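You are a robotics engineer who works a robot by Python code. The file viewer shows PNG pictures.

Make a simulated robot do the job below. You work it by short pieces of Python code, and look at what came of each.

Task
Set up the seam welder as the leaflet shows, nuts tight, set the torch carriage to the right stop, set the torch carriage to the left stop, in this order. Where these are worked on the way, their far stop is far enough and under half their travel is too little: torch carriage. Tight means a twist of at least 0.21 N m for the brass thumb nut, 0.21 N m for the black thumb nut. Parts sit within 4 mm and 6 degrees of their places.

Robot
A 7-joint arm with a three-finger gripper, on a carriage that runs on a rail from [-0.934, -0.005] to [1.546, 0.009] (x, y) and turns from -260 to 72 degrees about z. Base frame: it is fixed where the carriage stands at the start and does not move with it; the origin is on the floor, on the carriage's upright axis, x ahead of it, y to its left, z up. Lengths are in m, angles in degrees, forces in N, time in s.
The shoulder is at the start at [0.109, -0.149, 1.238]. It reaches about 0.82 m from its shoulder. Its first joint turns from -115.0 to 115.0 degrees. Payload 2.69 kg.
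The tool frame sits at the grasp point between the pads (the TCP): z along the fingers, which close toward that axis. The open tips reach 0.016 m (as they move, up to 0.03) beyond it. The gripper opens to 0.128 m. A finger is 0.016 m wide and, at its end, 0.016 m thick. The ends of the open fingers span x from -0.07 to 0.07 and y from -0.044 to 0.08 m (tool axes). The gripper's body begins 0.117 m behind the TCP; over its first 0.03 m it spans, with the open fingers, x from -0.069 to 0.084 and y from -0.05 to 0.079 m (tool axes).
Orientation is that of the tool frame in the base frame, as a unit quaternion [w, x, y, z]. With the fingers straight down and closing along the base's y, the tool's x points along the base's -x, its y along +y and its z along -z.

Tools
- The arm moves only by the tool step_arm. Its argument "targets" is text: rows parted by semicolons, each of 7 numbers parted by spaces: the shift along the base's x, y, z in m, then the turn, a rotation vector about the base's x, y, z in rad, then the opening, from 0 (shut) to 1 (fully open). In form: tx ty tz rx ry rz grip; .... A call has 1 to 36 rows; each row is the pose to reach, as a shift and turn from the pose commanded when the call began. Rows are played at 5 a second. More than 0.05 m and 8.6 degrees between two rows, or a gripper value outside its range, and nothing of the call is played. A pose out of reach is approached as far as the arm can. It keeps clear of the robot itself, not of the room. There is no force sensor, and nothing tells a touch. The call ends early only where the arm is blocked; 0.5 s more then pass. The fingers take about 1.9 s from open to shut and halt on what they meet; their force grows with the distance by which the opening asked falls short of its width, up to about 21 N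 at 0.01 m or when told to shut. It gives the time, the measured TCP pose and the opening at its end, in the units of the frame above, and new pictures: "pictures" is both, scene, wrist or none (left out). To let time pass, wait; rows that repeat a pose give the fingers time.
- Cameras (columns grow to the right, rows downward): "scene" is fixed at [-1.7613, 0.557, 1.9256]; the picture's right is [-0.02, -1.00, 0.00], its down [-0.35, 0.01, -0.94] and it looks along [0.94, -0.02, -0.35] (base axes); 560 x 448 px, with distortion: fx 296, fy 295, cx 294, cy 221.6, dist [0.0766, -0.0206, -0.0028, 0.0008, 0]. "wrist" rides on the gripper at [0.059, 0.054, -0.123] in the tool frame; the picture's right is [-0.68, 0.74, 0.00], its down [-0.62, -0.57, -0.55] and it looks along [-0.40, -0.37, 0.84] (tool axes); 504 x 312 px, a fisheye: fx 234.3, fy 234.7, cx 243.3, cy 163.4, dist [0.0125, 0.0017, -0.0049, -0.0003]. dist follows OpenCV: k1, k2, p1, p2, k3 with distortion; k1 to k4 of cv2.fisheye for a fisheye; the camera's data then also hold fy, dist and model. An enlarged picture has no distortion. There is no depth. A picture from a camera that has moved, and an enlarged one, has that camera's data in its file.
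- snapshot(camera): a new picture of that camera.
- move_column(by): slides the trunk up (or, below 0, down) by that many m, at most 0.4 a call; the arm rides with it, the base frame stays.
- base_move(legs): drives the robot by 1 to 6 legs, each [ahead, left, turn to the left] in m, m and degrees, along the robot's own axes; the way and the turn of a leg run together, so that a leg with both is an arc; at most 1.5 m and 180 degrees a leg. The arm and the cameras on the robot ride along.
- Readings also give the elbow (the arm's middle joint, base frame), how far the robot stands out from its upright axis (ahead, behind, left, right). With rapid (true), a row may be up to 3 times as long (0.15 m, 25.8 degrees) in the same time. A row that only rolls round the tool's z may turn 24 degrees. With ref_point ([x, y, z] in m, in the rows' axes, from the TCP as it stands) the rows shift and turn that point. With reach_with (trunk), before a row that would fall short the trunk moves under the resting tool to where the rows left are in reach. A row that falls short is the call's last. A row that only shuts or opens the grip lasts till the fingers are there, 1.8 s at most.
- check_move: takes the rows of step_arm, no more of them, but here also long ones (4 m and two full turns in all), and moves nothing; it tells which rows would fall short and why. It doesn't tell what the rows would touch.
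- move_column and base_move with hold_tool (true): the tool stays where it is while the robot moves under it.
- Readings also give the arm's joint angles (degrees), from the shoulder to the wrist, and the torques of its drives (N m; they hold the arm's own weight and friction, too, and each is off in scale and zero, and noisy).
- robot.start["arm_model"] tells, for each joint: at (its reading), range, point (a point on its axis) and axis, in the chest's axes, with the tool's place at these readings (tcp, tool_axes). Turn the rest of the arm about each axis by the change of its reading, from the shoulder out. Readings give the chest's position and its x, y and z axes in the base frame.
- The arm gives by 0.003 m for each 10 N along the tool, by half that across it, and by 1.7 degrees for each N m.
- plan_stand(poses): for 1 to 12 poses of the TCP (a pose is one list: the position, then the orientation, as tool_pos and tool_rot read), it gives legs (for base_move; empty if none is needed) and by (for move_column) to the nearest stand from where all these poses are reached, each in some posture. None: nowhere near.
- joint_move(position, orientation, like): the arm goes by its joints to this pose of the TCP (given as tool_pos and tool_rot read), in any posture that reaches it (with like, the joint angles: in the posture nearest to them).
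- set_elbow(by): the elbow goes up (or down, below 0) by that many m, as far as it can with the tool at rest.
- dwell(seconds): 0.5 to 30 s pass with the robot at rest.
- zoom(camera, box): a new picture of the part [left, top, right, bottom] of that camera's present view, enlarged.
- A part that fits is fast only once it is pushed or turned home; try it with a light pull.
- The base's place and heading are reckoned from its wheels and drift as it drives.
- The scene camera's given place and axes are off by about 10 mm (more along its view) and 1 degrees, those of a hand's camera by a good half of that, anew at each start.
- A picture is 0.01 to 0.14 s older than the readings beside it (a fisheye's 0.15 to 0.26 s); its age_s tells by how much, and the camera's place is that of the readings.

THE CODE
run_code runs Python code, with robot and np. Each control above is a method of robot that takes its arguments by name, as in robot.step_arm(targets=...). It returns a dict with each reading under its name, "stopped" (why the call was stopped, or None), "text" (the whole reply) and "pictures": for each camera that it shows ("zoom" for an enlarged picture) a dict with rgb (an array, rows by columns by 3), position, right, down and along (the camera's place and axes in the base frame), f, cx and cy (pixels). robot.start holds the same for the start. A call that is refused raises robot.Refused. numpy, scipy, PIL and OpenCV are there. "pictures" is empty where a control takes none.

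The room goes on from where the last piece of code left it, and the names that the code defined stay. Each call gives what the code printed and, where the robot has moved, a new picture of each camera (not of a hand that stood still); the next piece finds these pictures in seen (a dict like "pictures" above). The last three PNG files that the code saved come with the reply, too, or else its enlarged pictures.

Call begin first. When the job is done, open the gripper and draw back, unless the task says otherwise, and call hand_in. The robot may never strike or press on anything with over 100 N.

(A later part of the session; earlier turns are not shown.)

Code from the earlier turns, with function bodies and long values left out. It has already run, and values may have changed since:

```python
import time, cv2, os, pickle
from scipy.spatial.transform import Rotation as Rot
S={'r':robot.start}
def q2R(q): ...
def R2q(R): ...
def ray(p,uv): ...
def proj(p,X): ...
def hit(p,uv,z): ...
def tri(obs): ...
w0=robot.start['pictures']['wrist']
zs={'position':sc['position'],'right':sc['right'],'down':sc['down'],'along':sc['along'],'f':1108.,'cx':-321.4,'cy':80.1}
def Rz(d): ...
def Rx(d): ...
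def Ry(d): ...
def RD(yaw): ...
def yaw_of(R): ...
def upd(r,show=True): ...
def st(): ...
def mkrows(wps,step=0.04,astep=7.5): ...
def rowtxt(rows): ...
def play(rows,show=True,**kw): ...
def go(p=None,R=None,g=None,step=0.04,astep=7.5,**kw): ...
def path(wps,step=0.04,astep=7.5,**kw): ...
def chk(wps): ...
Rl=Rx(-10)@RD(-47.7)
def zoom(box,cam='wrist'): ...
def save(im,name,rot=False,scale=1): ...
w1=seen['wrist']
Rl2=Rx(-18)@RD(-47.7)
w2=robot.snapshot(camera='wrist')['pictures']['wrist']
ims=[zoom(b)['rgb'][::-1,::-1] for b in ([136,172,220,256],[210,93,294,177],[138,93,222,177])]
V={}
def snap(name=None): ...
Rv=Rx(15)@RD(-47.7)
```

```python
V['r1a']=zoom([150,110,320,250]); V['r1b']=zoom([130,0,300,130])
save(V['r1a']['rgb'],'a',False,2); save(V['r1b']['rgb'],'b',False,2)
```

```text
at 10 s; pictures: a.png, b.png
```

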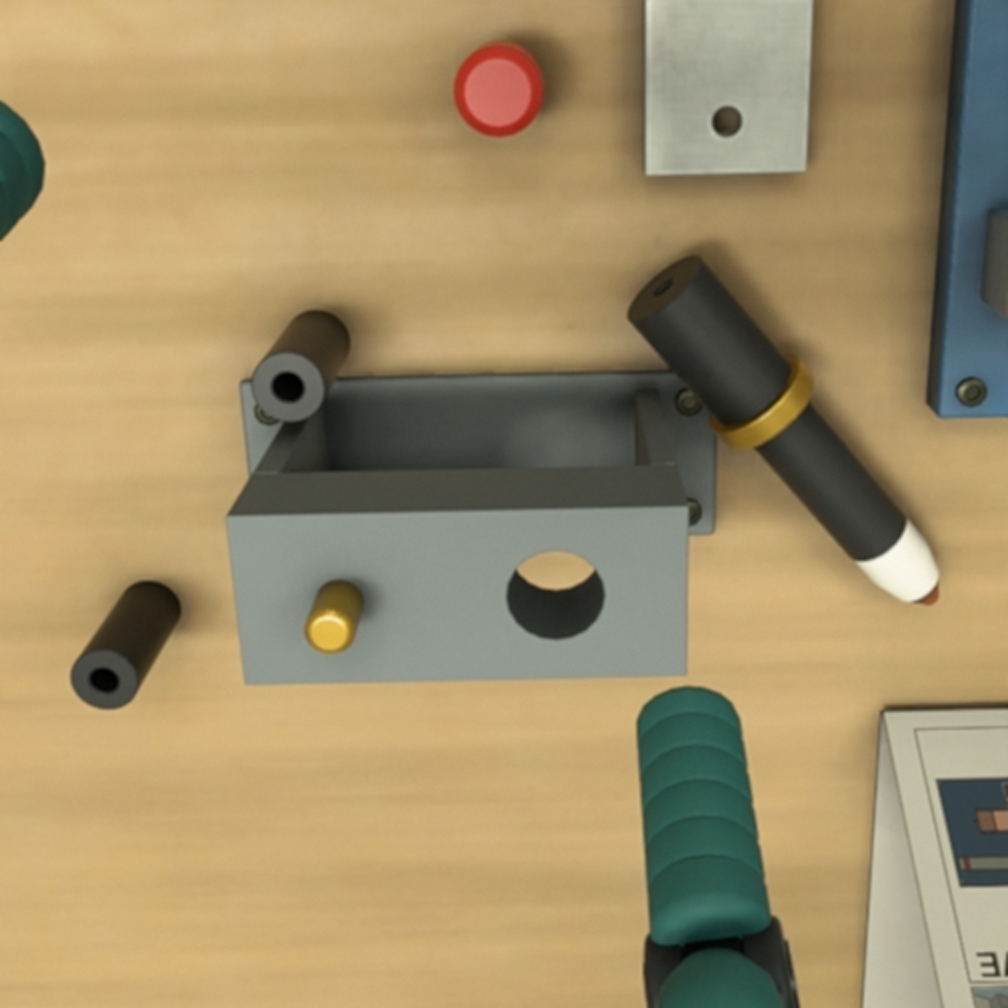

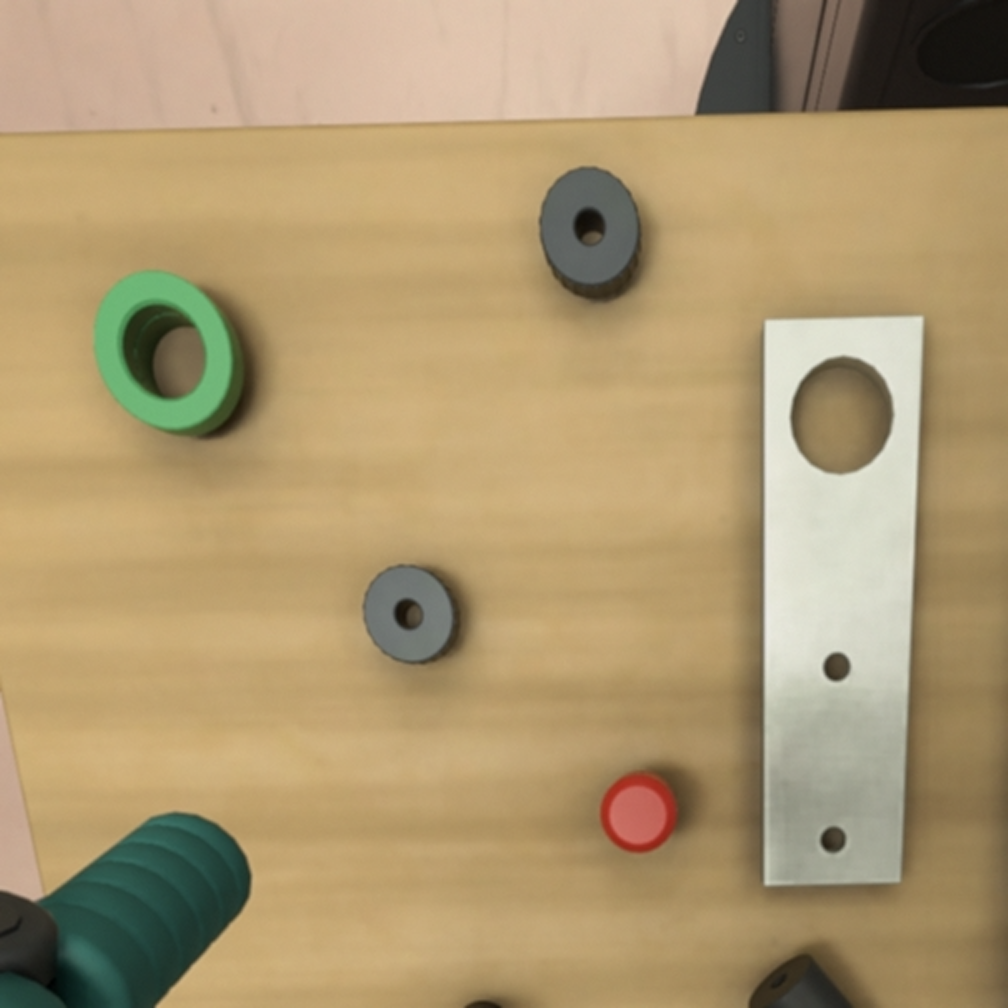

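```python
path([((0.12,-0.36,1.12),Rv)])
p=snap('m1'); save(p['rgb'],'a',False,2)
path([((0.55,-0.36,1.12),Rv)])
p=snap('l1')
V['l1a']=zoom([150,0,350,200]); save(V['l1a']['rgb'],'b',False,2)
```

```text
t=12 pos [ 0.1161 -0.3616  1.1186] err mm [-3.9 -1.6 -1.4] roterr [-0.2  0.2 -0.2] yaw -47.0 w 0.1277 J [57.2, 38.0, 15.2, 118.7, -21.6, 71.5, -66.2] stop None
t=15 pos [ 0.5474 -0.3615  1.1197] err mm [-2.6 -1.5 -0.3] roterr [-0.  0.  0.] yaw -46.7 w 0.1277 J [38.8, 3.6, 56.7, 41.0, -26.1, 113.1, -32.3] stop None
at 15 s; pictures: scene, wrist, a.png, b.png
```

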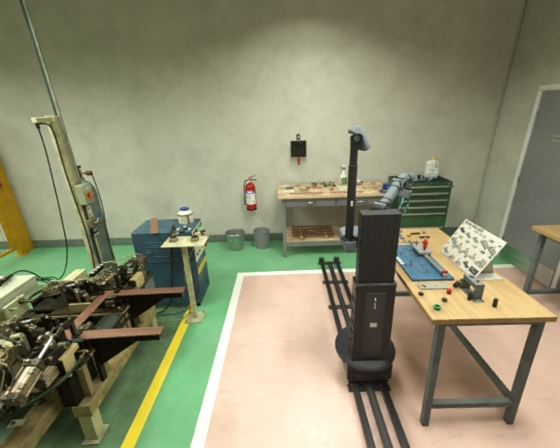

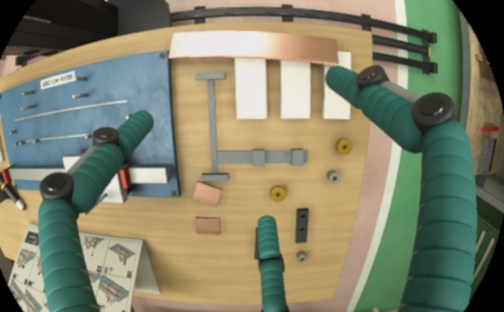

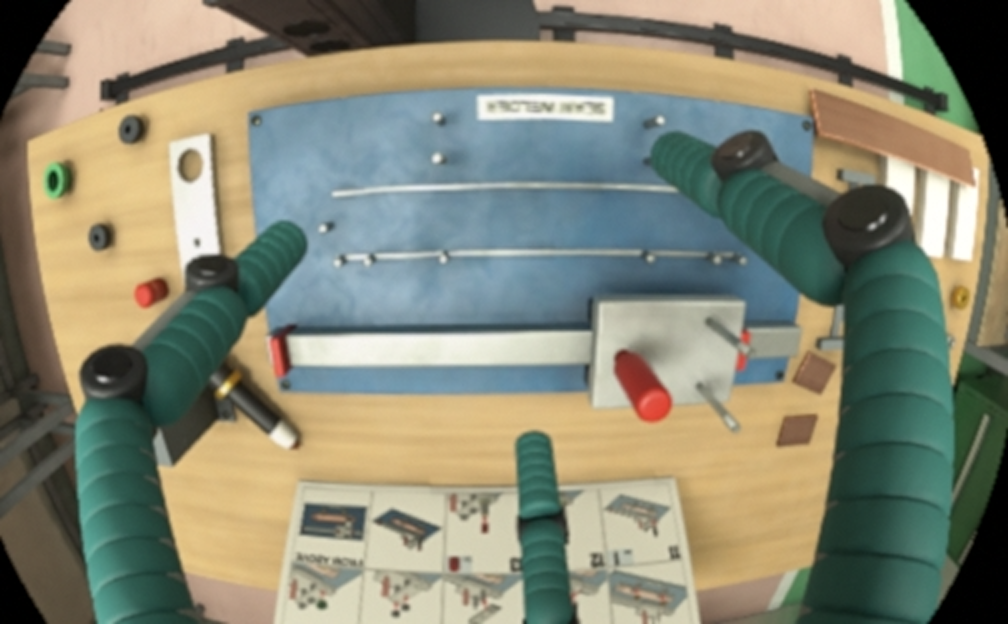

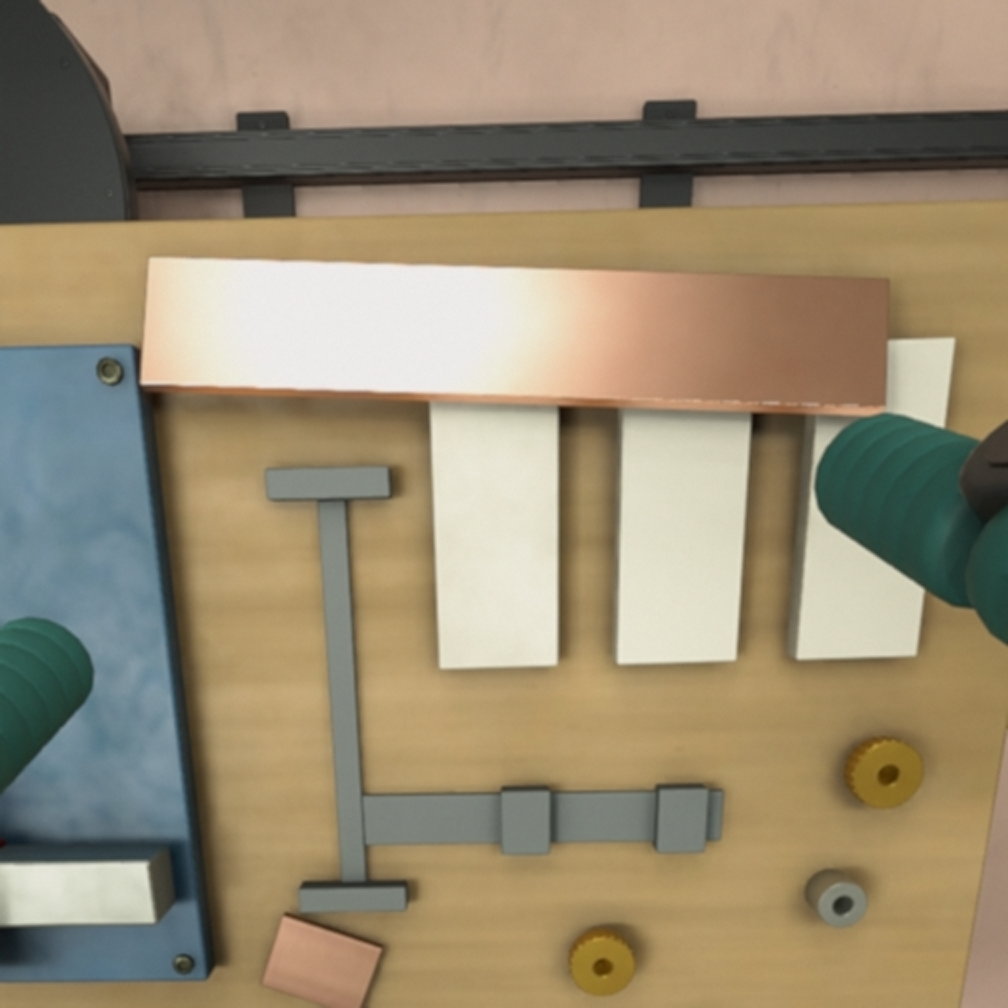

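```python
for i in range(2):
    upd(robot.dwell(seconds=1.0))
print(S['r']['text'])
def ortho(p,c,z,size=(0.06,0.06),res=0.0002):
    # plan view, +x right, +y up
    nx,ny=int(round(size[0]/res)),int(round(size[1]/res))
    xs=c[0]+(np.arange(nx)-(nx-1)/2)*res; ys=c[1]-(np.arange(ny)-(ny-1)/2)*res
    X,Y=np.meshgrid(xs,ys); P=np.stack([X,Y,np.full_like(X,z)],-1)
    uv=proj(p,P).astype(np.float32)
    return cv2.remap(p['rgb'],uv[...,0],uv[...,1],cv2.INTER_CUBIC)
m1=V['m1'];r1=V['r1'];l1=V['l1']
print(tri([(m1,(128,60)),(r1,(319,20))]))
print(tri([(m1,(403.5,62.5)),(l1,(163,56))]))
print(tri([(m1,(390,187.5)),(l1,(174,192))]))
print(tri([(m1,(143,192.5)),(r1,(317,161))]))
print('label',hit(m1,(273,54),0.87))
print(tri([(m1,(326,201)),(w0,(137,107))]))
print({k:v for k,v in V['l1a'].items() if k!='rgb'})
print({k:v for k,v in l1.items() if k!='rgb'})
```

```text
t=16 pos [ 0.5475 -0.36    1.1203] err mm [-2.5  0.   0.3] roterr [-0.  -0.2 -0.2] yaw -46.9 w 0.1277 J [38.8, 3.7, 56.5, 41.1, -26.0, 113.0, -32.3] stop None
t=17 pos [ 0.5475 -0.36    1.1203] err mm [-2.5  0.   0.3] roterr [-0.  -0.2 -0.2] yaw -46.9 w 0.1277 J [38.8, 3.7, 56.5, 41.1, -26.0, 113.0, -32.3] stop None
time: 16.7
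tool_pos: [0.5475, -0.36, 1.1203]
tool_rot: [-0.051, 0.402, 0.906, 0.12]
gripper_width: 0.1277
joint angles: [38.8, 3.7, 56.5, 41.1, -26.0, 113.0, -32.3]
joint torques: [0.8, 0.0, -17.08, -5.43, 0.3, 0.27, -0.08]
elbow: [0.3726, -0.2737, 1.3884]
trunk travel left (down, up): [-0.875, 0.115]
robot x, y, heading: [0.0005, -0.0022, -0.1]
stands out: [1.756, 1.145, 0.222, 0.483]
chest position: [0.001, -0.0009, 1.2586]
chest axes: [[1.0, 0.0, 0.0], [0.0, 1.0, 0.0], [0.0, 0.0, 1.0]]
(array([-0.0898, -0.2483,  0.8614]), array([0.0025, 0.0025]))
(array([ 0.4151, -0.2491,  0.8761]), array([0.0035, 0.0035]))
(array([ 0.4178, -0.495 ,  0.8776]), array([0.0003, 0.0003]))
(array([-0.0853, -0.5037,  0.862 ]), array([0.003, 0.003]))
label [ 0.1657 -0.257   0.87  ]
(array([ 0.2146, -0.4373,  1.0216]), array([0.0031, 0.0031]))
{'position': array([ 0.5484, -0.314 ,  1.2612]), 'right': array([ 1.    , -0.0074, -0.0008]), 'down': array([-0.0067, -0.9498,  0.3128]), 'along': array([-0.0032, -0.3128, -0.9498]), 'f': 458.1, 'cx': 232.2, 'cy': 421.0, 'age_s': 0.22}
{'position': array([ 0.5484, -0.314 ,  1.2612]), 'right': array([ 1.    , -0.0074, -0.0008]), 'down': array([-0.0067, -0.9498,  0.3128]), 'along': array([-0.0032, -0.3128, -0.9498]), 'f': 234.3, 'cx': 243.3, 'cy': 163.4, 'fy': 234.7, 'dist': array([ 0.0125,  0.0017, -0.0049, -0.0003]), 'model': 'fisheye', 'age_s': 0.22, 'tp': array([ 0.5474, -0.3615,  1.1197]), 'tq': array([-0.053,  0.401,  0.907,  0.119])}
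at 17 s; pictures: scene, wrist
```

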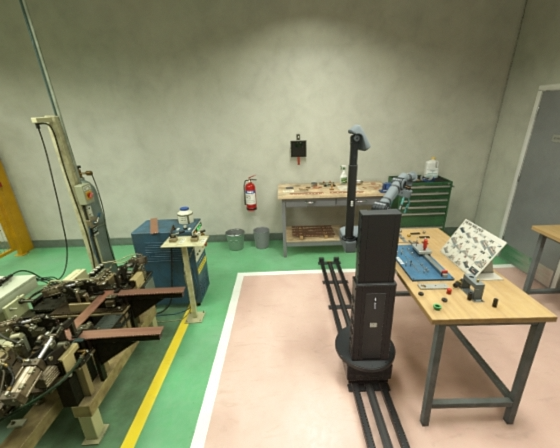

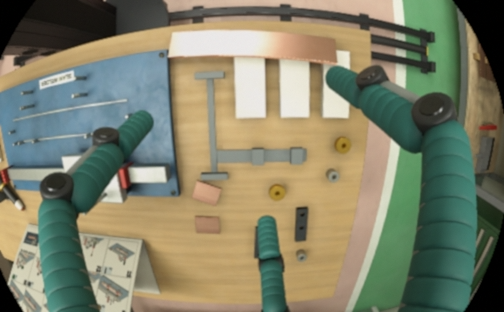

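```python
def tag(p):
    p['tp']=np.array(S['r']['tool_pos']); p['tq']=np.array(S['r']['tool_rot']); p['cp']=S['p'].copy(); p['cR']=S['R'].copy(); p['J']=np.array(S['r']['joint angles'])
    return p
def snap(name=None):
    p=tag(robot.snapshot(camera='wrist')['pictures']['wrist'])
    if name: V[name]=p
    S['last']=p
    return p
def zbox(uv,h):
    u,v=uv
    l=min(max(u-h,0),504-2*h); t=min(max(v-h,0),312-2*h)
    return [int(round(l)),int(round(t)),int(round(l))+2*h,int(round(t))+2*h]
def zat(X,h=42,p=None):
    p=p or S['last']
    return tag(zoom(zbox(proj(p,X),h)))
path([((0.10,-0.36,1.12),RD(-47.7))])
upd(robot.dwell(seconds=0.5))
p=snap('c0')
LM=dict(s1=[-0.088,-0.248,0.87],s2=[0.415,-0.249,0.87],s3=[0.417,-0.497,0.87],s4=[-0.086,-0.50,0.87],lab=[0.166,-0.257,0.87])
ims=[]
for k,X in LM.items():
    print(k,proj(p,X))
    try:
        z=zat(X); ims.append(ortho(z,X,0.87,(0.06,0.06)))
    except Exception as e: print(e)
save(np.hstack(ims),'a')
```

```text
t=20 pos [ 0.1008 -0.36    1.1207] err mm [0.8 0.  0.7] roterr [ 0.2 -0.1 -0.1] yaw -47.8 w 0.1277 J [51.5, 52.4, 4.2, 131.0, -13.7, 52.5, -70.2] stop None
t=20 pos [ 0.1001 -0.3601  1.1218] err mm [ 0.1 -0.1  1.8] roterr [ 0.3  0.  -0.1] yaw -47.8 w 0.1277 J [51.5, 52.4, 4.3, 130.9, -13.9, 52.5, -70.1] stop None
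s1 [125.9549  19.4984]
s2 [418.3263  34.2808]
s3 [392.1349 152.2915]
s4 [148.636  153.2925]
lab [286.6528  14.4319]
at 20 s; pictures: scene, wrist, a.png
```

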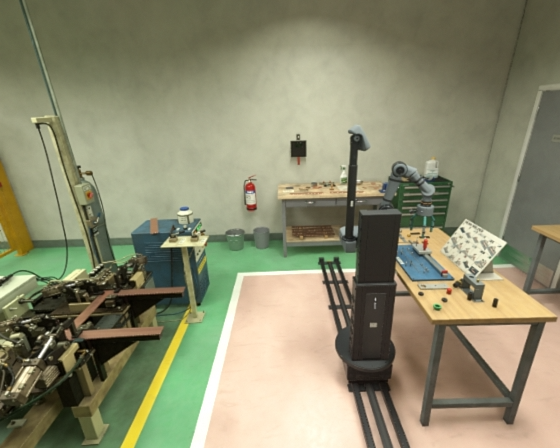

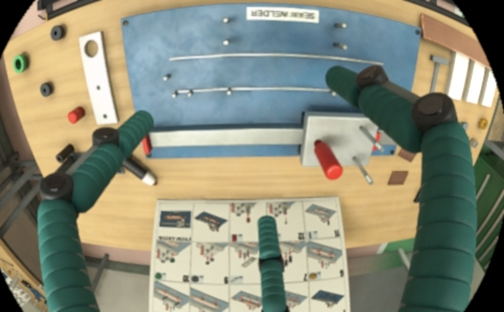

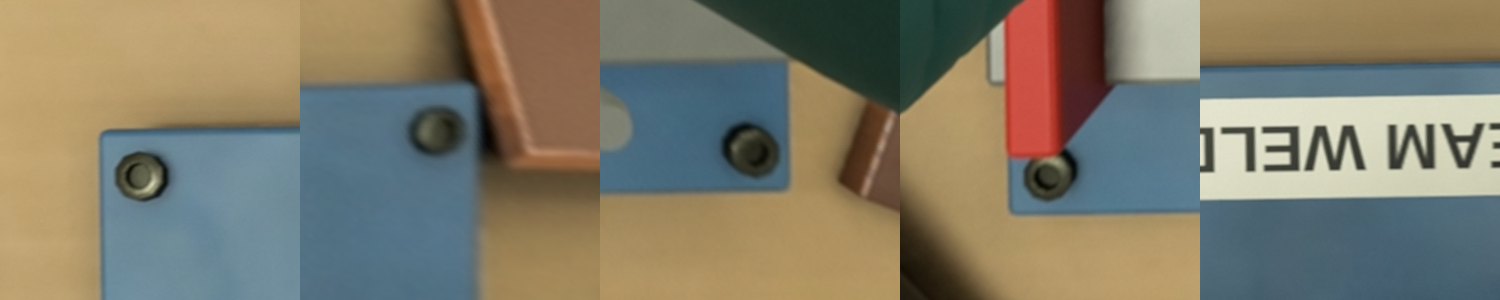

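```python
def raygrid(p,sc_):
    W,H=504*sc_,312*sc_
    u,v=np.meshgrid((np.arange(W)+0.5)/sc_-0.5,(np.arange(H)+0.5)/sc_-0.5)
    xd=(u-p['cx'])/p['f']; yd=(v-p['cy'])/p['fy']; rd=np.hypot(xd,yd); k=p['dist']; th=rd.copy()
    for i in range(12): th=rd/(1+k[0]*th**2+k[1]*th**4+k[2]*th**6+k[3]*th**8)
    t=np.tan(th)/np.maximum(rd,1e-9)
    return (xd*t).astype(np.float32),(yd*t).astype(np.float32),u,v
RG={}
def hires(name=None,sc_=3,boxes=None):
    p=snap()
    if sc_ not in RG: RG[sc_]=raygrid(p,sc_)
    gx,gy,u,v=RG[sc_]
    out=cv2.resize(p['rgb'],None,fx=sc_,fy=sc_,interpolation=cv2.INTER_CUBIC); best=np.zeros(gx.shape,np.float32)
    if boxes is None: boxes=[[l,t,l+160,t+160] for l in (40,168,300) for t in (0,152)]
    for b in boxes:
        z=zoom(b); h,w=z['rgb'].shape[:2]
        mx=gx*z['f']+z['cx']; my=gy*z['f']+z['cy']
        m=np.minimum(np.minimum(mx,w-1-mx),np.minimum(my,h-1-my))
        q=np.where(m>1,z['f']+np.minimum(m,10),0).astype(np.float32)
        ok=q>best
        im=cv2.remap(z['rgb'],mx.astype(np.float32),my.astype(np.float32),cv2.INTER_CUBIC)
        out[ok]=im[ok]; best[ok]=q[ok]
    P=dict(p); P['rgb']=out; P['f']=p['f']*sc_; P['fy']=p['fy']*sc_; P['cx']=(p['cx']+0.5)*sc_-0.5; P['cy']=(p['cy']+0.5)*sc_-0.5; P['ok']=best>0; P['sc']=sc_; P['raw']=p['rgb']
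    if name: V[name]=P
    return P
t0=time.time(); P=hires('c0'); print(time.time()-t0)
im=P['rgb'].copy(); im[~P['ok']]//=2
save(im,'a')
```

```text
7.3445422649383545
at 20 s; pictures: a.png
```

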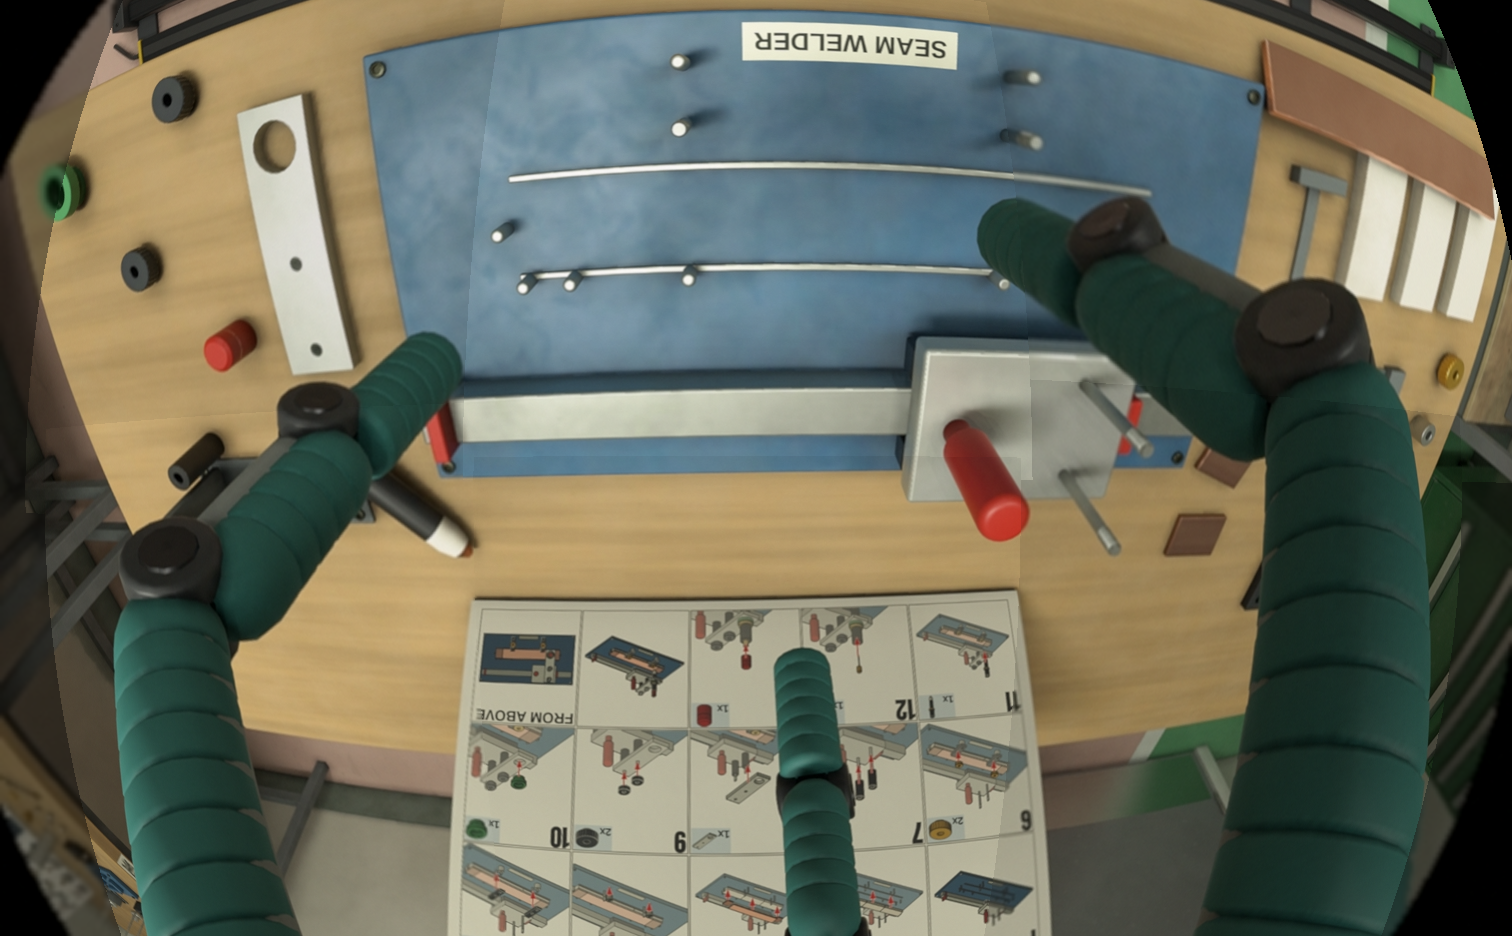

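```python
poses=[((0.10,-0.38,1.10),RD(-10)),((0.04,-0.42,1.10),RD(30)),((0.05,-0.40,1.12),Ry(-18)@RD(30)),((0.15,-0.36,1.16),Rx(22)@RD(-20)),
((0.2,-0.38,1.10),RD(-85)),((0.25,-0.40,1.11),RD(-125)),((0.2,-0.40,1.12),Ry(18)@RD(-110)),((0.05,-0.36,1.08),Rx(25)@RD(-60)),
((0.1,-0.42,1.10),Rx(-15)@RD(-47)),((0.08,-0.33,1.06),RD(-47)),((0.30,-0.36,1.10),Ry(15)@Rx(10)@RD(-47)),((-0.02,-0.36,1.06),Ry(-15)@Rx(10)@RD(-47))]
for i,(pp,RR) in enumerate(poses):
    r=go(pp,RR,show=False)
    if r['stopped']: break
    upd(robot.dwell(seconds=0.7))
    hires('c%d'%(i+1))
```

```text
t=23 pos [ 0.0981 -0.3809  1.1017] err mm [-1.9 -0.9  1.7] roterr [ 0.1  0.2 -0.3] yaw -10.3 w 0.1277 J [56.3, 44.6, 8.7, 131.0, -12.5, 47.0, -102.7] stop None
t=26 pos [ 0.0395 -0.4192  1.0992] err mm [-0.5  0.8 -0.8] roterr [-0.   0.1  0.1] yaw 30.1 w 0.1277 J [69.9, 35.2, 13.3, 124.8, -13.0, 48.7, -147.8] stop None
t=28 pos [ 0.0479 -0.4003  1.1192] err mm [-2.1 -0.3 -0.8] roterr [-0.2 -0.   0.3] yaw 31.6 w 0.1277 J [89.9, 22.2, 9.1, 129.0, 5.9, 59.3, -173.4] stop None
t=31 pos [ 0.1484 -0.3592  1.1591] err mm [-1.6  0.8 -0.9] roterr [-0.1  0.2  0.2] yaw -18.5 w 0.1277 J [65.1, 20.7, 15.8, 109.5, -25.8, 91.5, -93.6] stop None
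t=34 pos [ 0.1989 -0.3797  1.0994] err mm [-1.1  0.3 -0.6] roterr [-0.1 -0.1  0.1] yaw -84.9 w 0.1277 J [43.0, 42.1, 11.8, 126.9, -12.4, 48.0, -12.9] stop None
t=37 pos [ 0.2493 -0.4008  1.1098] err mm [-0.7 -0.8 -0.2] roterr [ 0.1 -0.2 -0.1] yaw -125.1 w 0.1277 J [34.9, 44.1, 17.8, 114.5, -14.6, 55.8, 31.0] stop None
t=39 pos [ 0.2005 -0.4003  1.1202] err mm [ 0.5 -0.3  0.2] roterr [ 0.1 -0.1 -0.1] yaw -109.2 w 0.1277 J [33.3, 39.8, 19.9, 111.8, -38.7, 65.2, 32.3] stop None
t=42 pos [ 0.049  -0.36    1.0794] err mm [-1.   0.  -0.6] roterr [-0.3  0.   0. ] yaw -57.5 w 0.1277 J [67.2, 35.1, 28.2, 113.1, -26.5, 74.3, -59.3] stop None
t=44 pos [ 0.0997 -0.4206  1.1002] err mm [-0.3 -0.6  0.2] roterr [-0.1  0.1  0. ] yaw -46.0 w 0.1277 J [56.9, 45.1, 4.6, 140.4, 2.8, 23.6, -68.8] stop None
t=46 pos [ 0.0799 -0.3308  1.0622] err mm [-0.1 -0.8  2.2] roterr [-0.1  0.   0.1] yaw -46.9 w 0.1277 J [50.0, 60.8, 10.8, 142.3, -8.0, 31.1, -71.8] stop None
t=48 pos [ 0.3    -0.3581  1.0993] err mm [ 0.   1.9 -0.7] roterr [ 0.  -0.1 -0.1] yaw -49.1 w 0.1277 J [27.5, 35.4, 30.3, 99.5, -31.2, 78.4, -31.9] stop None
t=52 pos [-0.0209 -0.3593  1.059 ] err mm [-0.9  0.7 -1. ] roterr [-0.1  0.  -0.2] yaw -46.3 w 0.1277 J [69.7, 58.8, 28.5, 115.7, -10.0, 62.2, -104.3] stop None
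at 52 s; pictures: scene, wrist, 167_zoom.png, 168_zoom.png, 169_zoom.png
```

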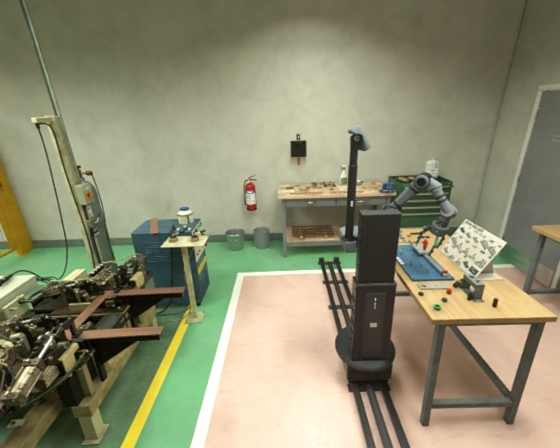

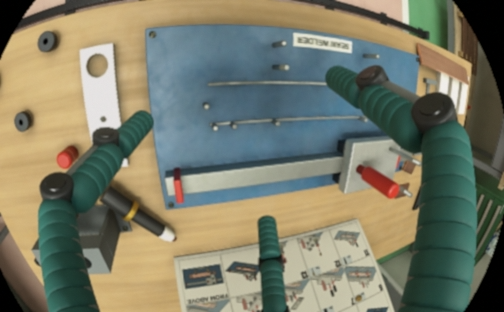

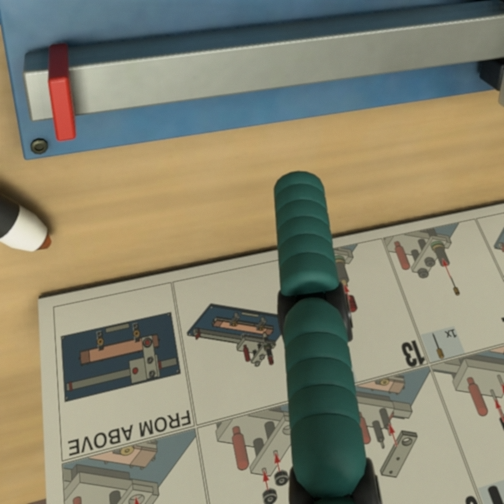

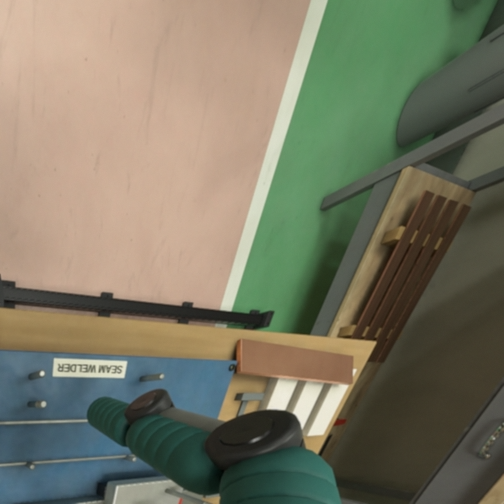

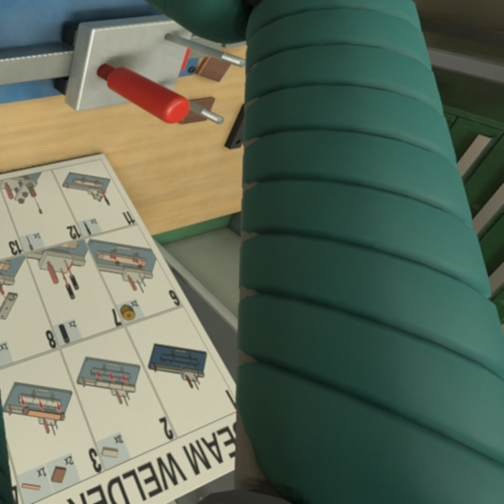

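```python
def blank(): save(np.zeros((4,4,3)),'a')
def patch(p,X,U,W,n,res,gray=True):
    a=(np.arange(n[0])-(n[0]-1)/2)*res; b=(np.arange(n[1])-(n[1]-1)/2)*res
    P=np.asarray(X)+a[None,:,None]*np.asarray(U)+b[:,None,None]*np.asarray(W)
    uv=proj(p,P).astype(np.float32)
    src=p['rgb']
    if gray:
        if 'gray' not in p: p['gray']=cv2.cvtColor(p['rgb'],cv2.COLOR_RGB2GRAY).astype(np.float32)
        src=p['gray']
    return cv2.remap(src,uv[...,0],uv[...,1],cv2.INTER_CUBIC)
c0=V['c0']
BL,_=tri([(w1,(341,80)),(c0,(1017,591)),(m1,(338,238.5))]); print(BL,_)
BR,_=tri([(w1,(128,84)),(c0,(475,600)),(m1,(150,241))]); print(BR,_)
TL,_=tri([(w1,(365,242)),(w2,(378,256))]); print(TL,_)
TR,_=tri([(w1,(106,242)),(zs,(450,157))]); print(TR,_)
LU=(BR-BL)/np.linalg.norm(BR-BL); LW=BL-TL; LW-=LU*(LW@LU); LW/=np.linalg.norm(LW)
Lc=(BL+BR)/2-LW*0.14
ims=[patch(V[k],Lc,LU,LW,(450,320),0.001,False) for k in ('c0','c9','c1','c5','c6','c3')]
save(np.vstack([np.hstack(ims[:3]),np.hstack(ims[3:])]),'a')
```

```text
[ 0.3224 -0.6246  0.8584] [0.0028 0.0011 0.0039]
[-0.0912 -0.62    0.8722] [0.0025 0.001  0.0031]
[ 0.3119 -0.7583  1.1255] [0.0003 0.0003]
[-0.0929 -0.7764  1.1365] [0.0161 0.0161]
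at 52 s; pictures: a.png
```

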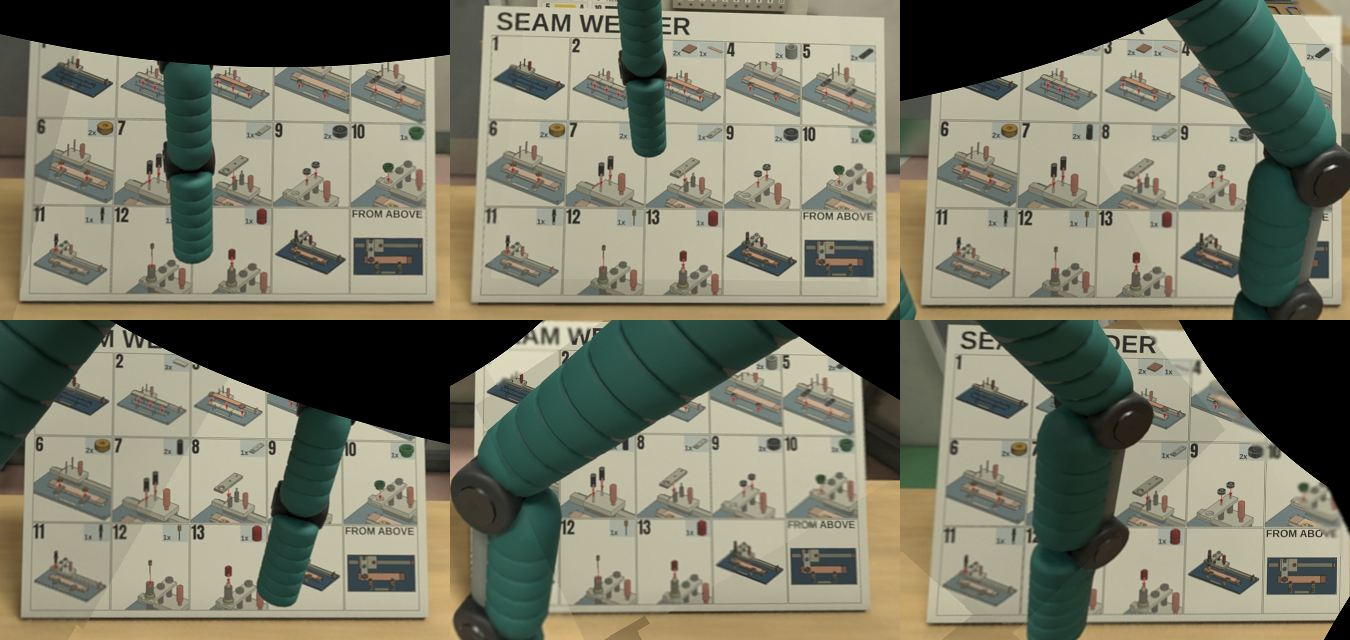

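```python
from scipy.optimize import least_squares
from scipy.sparse import lil_matrix
def camR(p): return np.stack([p['right'],p['down'],p['along']],1)
def setcam(p,C,Rc):
    p['position']=np.array(C); p['right'],p['down'],p['along']=Rc[:,0].copy(),Rc[:,1].copy(),Rc[:,2].copy()
names=['c%d'%i for i in range(13)]
for k in names:
    p=V[k]; p.setdefault('C0',p['position'].copy()); p.setdefault('R0',Rot.from_matrix(camR(p)).as_matrix())
HEp0=np.mean([q2R(V[k]['tq']).T@(V[k]['C0']-V[k]['tp']) for k in names],0)
HER0=Rot.from_matrix([q2R(V[k]['tq']).T@V[k]['R0'] for k in names]).mean().as_matrix()
print(HEp0,HER0.T)
def match(T,p,X,U,W,res,srch):
    n=T.shape[0]; m=n+2*srch
    uv=proj(p,X)
    H,Wd=p['rgb'].shape[:2]
    if not(8<uv[0]<Wd-8 and 8<uv[1]<H-8): return None
    if 'ok' in p and not p['ok'][int(uv[1]),int(uv[0])]: return None
    I=patch(p,X,U,W,(m,m),res)
    c=cv2.matchTemplate(I,T,cv2.TM_CCOEFF_NORMED); _,mx,_,(i,j)=cv2.minMaxLoc(c)
    if i in(0,2*srch) or j in(0,2*srch): return None
    dx=0.5*(c[j,i-1]-c[j,i+1])/(c[j,i-1]-2*c[j,i]+c[j,i+1]); dy=0.5*(c[j-1,i]-c[j+1,i])/(c[j-1,i]-2*c[j,i]+c[j+1,i])
    Xm=np.asarray(X)+np.asarray(U)*(i+dx-srch)*res+np.asarray(W)*(j+dy-srch)*res
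    return proj(p,Xm),mx
EX,EY=np.array([1.,0,0]),np.array([0,-1.,0])
L=[]
I=patch(V['c9'],Lc,LU,LW,(450,320),0.001)
msk=np.zeros(I.shape,np.uint8); msk[25:290,45:425]=255; msk[:175,150:235]=0
for (u,v) in cv2.goodFeaturesToTrack(I,45,0.05,28,mask=msk,blockSize=15)[:,0]:
    L.append(dict(X=Lc+LU*(u-224.5)*0.001+LW*(v-159.5)*0.001,U=LU,W=LW,ref='c9',res=0.0005,n=51,kind='leaf'))
ref=V['c10']
for dx in (-0.042,-0.021,0,0.021,0.042):
    L.append(dict(X=np.array([0.163+dx,-0.2565,0.87]),U=EX,W=EY,ref='c0',res=0.0003,n=81,kind='lab'))
for k,rf,uv in (('s1','c0',(377,69)),('s2','c0',(1254,97)),('s3','c0',(1178,457)),('s4','c12',(171*3+1,205*3+1))):
    L.append(dict(X=hit(V[rf],uv,0.871),U=EX,W=EY,ref=rf,res=0.0003,n=51,kind=k))
for l in L: l['uv']=proj(V[l['ref']],l['X'])
def gather(srch,thr=0.85):
    obs=[]
    for j,l in enumerate(L):
        rp=V[l['ref']]; o,d=ray(rp,l['uv']); Xr=o+d*((l['X']-o)@d)
        l['T']=patch(rp,Xr,l['U'],l['W'],(l['n'],)*2,l['res'])
        for i,k in enumerate(names):
            m=match(l['T'],V[k],l['X'],l['U'],l['W'],l['res'],int(srch/l['res']))
            if m is not None and m[1]>(thr if l['kind'] in('leaf','lab') else 0.8): obs.append((i,j,m[0]))
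    return obs
HE=[HEp0.copy(),HER0.copy()]
def BA(obs):
    nP,nL=len(names),len(L)
    Cs=np.array([V[k]['position'] for k in names]); Rs=[Rot.from_matrix(camR(V[k])).as_matrix() for k in names]; Xs=np.array([l['X'] for l in L])
    oi=np.array([o[0] for o in obs]); oj=np.array([o[1] for o in obs]); ouv=np.array([o[2] for o in obs])
    def unpack(x):
        he=x[:6];pp=x[6:6+6*nP].reshape(-1,6);dX=x[6+6*nP:].reshape(-1,3)
        return HE[0]+he[:3],HE[1]@Rot.from_rotvec(he[3:]).as_matrix(),Cs+pp[:,:3],[Rot.from_rotvec(pp[i,3:]).as_matrix()@Rs[i] for i in range(nP)],Xs+dX
    def f(x,split=False):
        hp,hR,C,R,X=unpack(x); r=np.zeros((len(obs),2)); pr=[]
        for i,k in enumerate(names):
            q={a:V[k][a] for a in('f','fy','cx','cy','dist','model')}; setcam(q,C[i],R[i]); s=oi==i
            r[s]=proj(q,X[oj[s]])-ouv[s]
            Rt=R[i]@hR.T; tp=C[i]-Rt@hp
            pr.append(np.r_[(tp-V[k]['cp']),Rot.from_matrix(Rt@V[k]['cR'].T).as_rotvec()])
        pr=np.array(pr)
        if split: return r,pr
        rr=r/0.3; nn=np.linalg.norm(rr,axis=1,keepdims=True); rr=rr*np.sqrt(np.log1p(nn**2/2)*2)/np.maximum(nn,1e-9)
        return np.r_[rr.ravel(),(pr/np.array([7e-4]*3+[0.002]*3)).ravel(),(X-Xs).ravel()/0.05]
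    x0=np.zeros(6+6*nP+3*nL)
    s=least_squares(f,x0,method='trf',x_scale=1e-3,max_nfev=40)
    r,pr=f(s.x,True)
    hp,hR,C,R,X=unpack(s.x); HE[0],HE[1]=hp,hR
    for i,k in enumerate(names): setcam(V[k],C[i],R[i])
    for j,l in enumerate(L): l['X']=X[j]
    print('obs',len(obs),'median px',np.median(np.linalg.norm(r,axis=1)),'90%',np.percentile(np.linalg.norm(r,axis=1),90))
    return r,pr
t0=time.time()
for it,sr in enumerate((0.02,0.006,0.003)):
    obs=gather(sr); r,pr=BA(obs)
    XL=np.array([l['X'] for j,l in enumerate(L) if l['kind']=='leaf' and sum(o[1]==j for o in obs)>3]); c=XL.mean(0); nrm=np.linalg.svd(XL-c)[2][2]
    LU=LU-nrm*(LU@nrm); LU/=np.linalg.norm(LU); LW=LW-nrm*(LW@nrm); LW-=LU*(LW@LU); LW/=np.linalg.norm(LW)
    for l in L:
        if l['kind']=='leaf': l['U'],l['W']=LU,LW
    print('plane rms',np.std((XL-c)@nrm),nrm,time.time()-t0)
print(HE[0],HE[0]-HEp0,np.degrees(Rot.from_matrix(HER0.T@HE[1]).as_rotvec()))
for i,k in enumerate(names): print(k,sum(o[0]==i for o in obs),np.round(pr[i,:3]*1000,2),np.round(np.degrees(pr[i,3:]),2),'read',np.round((V[k]['tp']-V[k]['cp'])*1000,1),np.round(np.degrees(Rot.from_matrix(V[k]['R0']@HER0.T@V[k]['cR'].T).as_rotvec()),2))
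for j,l in enumerate(L):
    if l['kind']!='leaf': print(l['kind'],l['X'],sum(o[1]==j for o in obs))
blank()
```

```text
[ 0.0588  0.055  -0.1244] [[-0.6762  0.7367 -0.0002]
 [-0.6159 -0.5654 -0.5486]
 [-0.4043 -0.3709  0.8361]]
obs 394 median px 0.0928346313996371 90% 0.21529504394041354
plane rms 0.00025255235932889543 [-0.0078  0.8653  0.5012] 18.136558055877686
obs 401 median px 0.07926068769813178 90% 0.17767220085562457
plane rms 0.00010084612322920094 [-0.008   0.8655  0.5008] 25.799275159835815
obs 401 median px 0.07812105752757088 90% 0.17095460715522956
plane rms 0.00010154417759050083 [-0.0079  0.8655  0.5008] 31.42478108406067
[ 0.0573  0.0496 -0.1197] [-0.0015 -0.0054  0.0047] [ 0.1708 -0.4394  0.275 ]
c0 40 [-0.16  0.11  0.81] [ 0.23 -0.1  -0.02] read [ 0.1 -0.1  1.8] [0.21 0.03 0.06]
c1 33 [-0.89 -0.67  0.93] [ 0.16  0.07 -0.25] read [-1.9 -0.9  1.7] [ 0.15  0.21 -0.15]
c2 30 [ 0.72  0.15 -0.41] [0.04 0.1  0.09] read [-0.5  0.8 -0.8] [-0.12  0.22  0.02]
c3 30 [-0.53 -0.15 -0.64] [-0.16 -0.08  0.15] read [-2.1 -0.3 -0.8] [-0.27  0.1   0.17]
c4 25 [-0.45  0.59 -0.88] [ 0.08  0.19 -0.01] read [-1.6  0.8 -0.9] [-0.02  0.21 -0.05]
c5 32 [-1.33 -0.06  0.04] [-0.04 -0.03  0.11] read [-1.1  0.3 -0.6] [-0.03 -0.06  0.13]
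c6 30 [ 0.05 -0.57 -0.39] [ 0.17 -0.04 -0.03] read [-0.7 -0.8 -0.2] [ 0.1  -0.08 -0.06]
c7 31 [ 0.43 -0.01  0.84] [ 0.05  0.09 -0.04] read [ 0.5 -0.3  0.2] [ 0.02  0.01 -0.01]
c8 13 [-0.32  0.18  0.32] [-0.29  0.03  0.  ] read [-1.   0.  -0.6] [-0.37  0.04 -0.02]
c9 46 [ 0.4  -0.12  0.11] [-0.1   0.05  0.04] read [-0.3 -0.6  0.2] [-0.08  0.1  -0.05]
c10 29 [ 1.28 -0.9   1.04] [-0.05  0.02  0.09] read [-0.1 -0.8  2.2] [-0.04  0.03  0.08]
c11 34 [ 0.73  1.44 -0.65] [ 0.07 -0.19  0.  ] read [ 0.   1.9 -0.7] [ 0.05 -0.21 -0.03]
c12 28 [ 0.05 -0.   -1.12] [-0.14 -0.06 -0.23] read [-0.9  0.7 -1. ] [-0.12 -0.04 -0.16]
lab [ 0.1176 -0.2605  0.8667] 10
lab [ 0.1385 -0.2607  0.8667] 10
lab [ 0.1594 -0.2609  0.8667] 10
lab [ 0.1804 -0.2611  0.8667] 10
lab [ 0.2013 -0.2612  0.8666] 8
s1 [-0.0922 -0.2551  0.8673] 8
s2 [ 0.4078 -0.2521  0.867 ] 8
s3 [ 0.4098 -0.5016  0.8667] 8
s4 [-0.0903 -0.5048  0.8671] 6
at 52 s; pictures: none, as the robot has not moved
```

```python
off=np.mean([V[k]['tp']-V[k]['cp'] for k in names],0); print(off)
for k in names:
    p=V[k]; p['cp0']=p['cp'].copy(); p['cR0']=p['cR'].copy()
    Rr=p['R0']@HER0.T; tp=p['C0']-Rr@HEp0
    p['cp']=0.7*p['tp']+0.3*(p['cp0']+off); p['cR']=Rot.from_matrix([Rr,p['cR0']]).mean([0.8,0.2]).as_matrix()
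r,pr=BA(gather(0.003))
print(HE[0],np.degrees(Rot.from_matrix(HER0.T@HE[1]).as_rotvec()),pr.std(0)*np.r_[[1000]*3,[57.3]*3])
for j,l in enumerate(L):
    if l['kind']!='leaf': print(l['kind'],l['X'])
S['p']=S['p']+off
obs=gather(0.002)
L=[l for j,l in enumerate(L) if sum(o[1]==j for o in obs)>=4]; print(len(L))
def grid(im,c,size,res,stepm=0.02,col=(255,255,0)):
    im=im.copy(); ny,nx=im.shape[:2]
    for x in np.arange(np.ceil((c[0]-size[0]/2)/stepm)*stepm,c[0]+size[0]/2,stepm):
        u=int(round((x-c[0])/res+(nx-1)/2)); cv2.line(im,(u,0),(u,8),col,1); cv2.line(im,(u,ny-8),(u,ny),col,1); cv2.putText(im,'%d'%round(x*1000),(u-12,20),0,0.35,col,1,cv2.LINE_AA)
    for y in np.arange(np.ceil((c[1]-size[1]/2)/stepm)*stepm,c[1]+size[1]/2,stepm):
        v=int(round(-(y-c[1])/res+(ny-1)/2)); cv2.line(im,(0,v),(8,v),col,1); cv2.line(im,(nx-8,v),(nx,v),col,1); cv2.putText(im,'%d'%round(y*1000),(10,v+4),0,0.35,col,1,cv2.LINE_AA)
    return im
def plan(p,c,z,size,res,stepm=0.02): return grid(ortho(p,c,z,size,res),c,size,res,stepm)
save(np.vstack([plan(V[k],(0.16,-0.35),0.8667,(0.56,0.22),0.0004) for k in ('c10','c11')]),'a')
```

```text
[-0.0007  0.0001  0.    ]
obs 401 median px 0.06798179040135595 90% 0.15859210904954527
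[ 0.0573  0.0494 -0.1191] [ 0.0823 -0.4359  0.2804] [0.436  0.287  0.3872 0.0481 0.0435 0.0578]
lab [ 0.1167 -0.2609  0.8661]
lab [ 0.1376 -0.2611  0.866 ]
lab [ 0.1585 -0.2614  0.866 ]
lab [ 0.1794 -0.2615  0.866 ]
lab [ 0.2003 -0.2617  0.8659]
s1 [-0.093  -0.2556  0.8669]
s2 [ 0.4069 -0.2525  0.8662]
s3 [ 0.4089 -0.5021  0.8663]
s4 [-0.0912 -0.5052  0.867 ]
47
at 52 s; pictures: a.png
```

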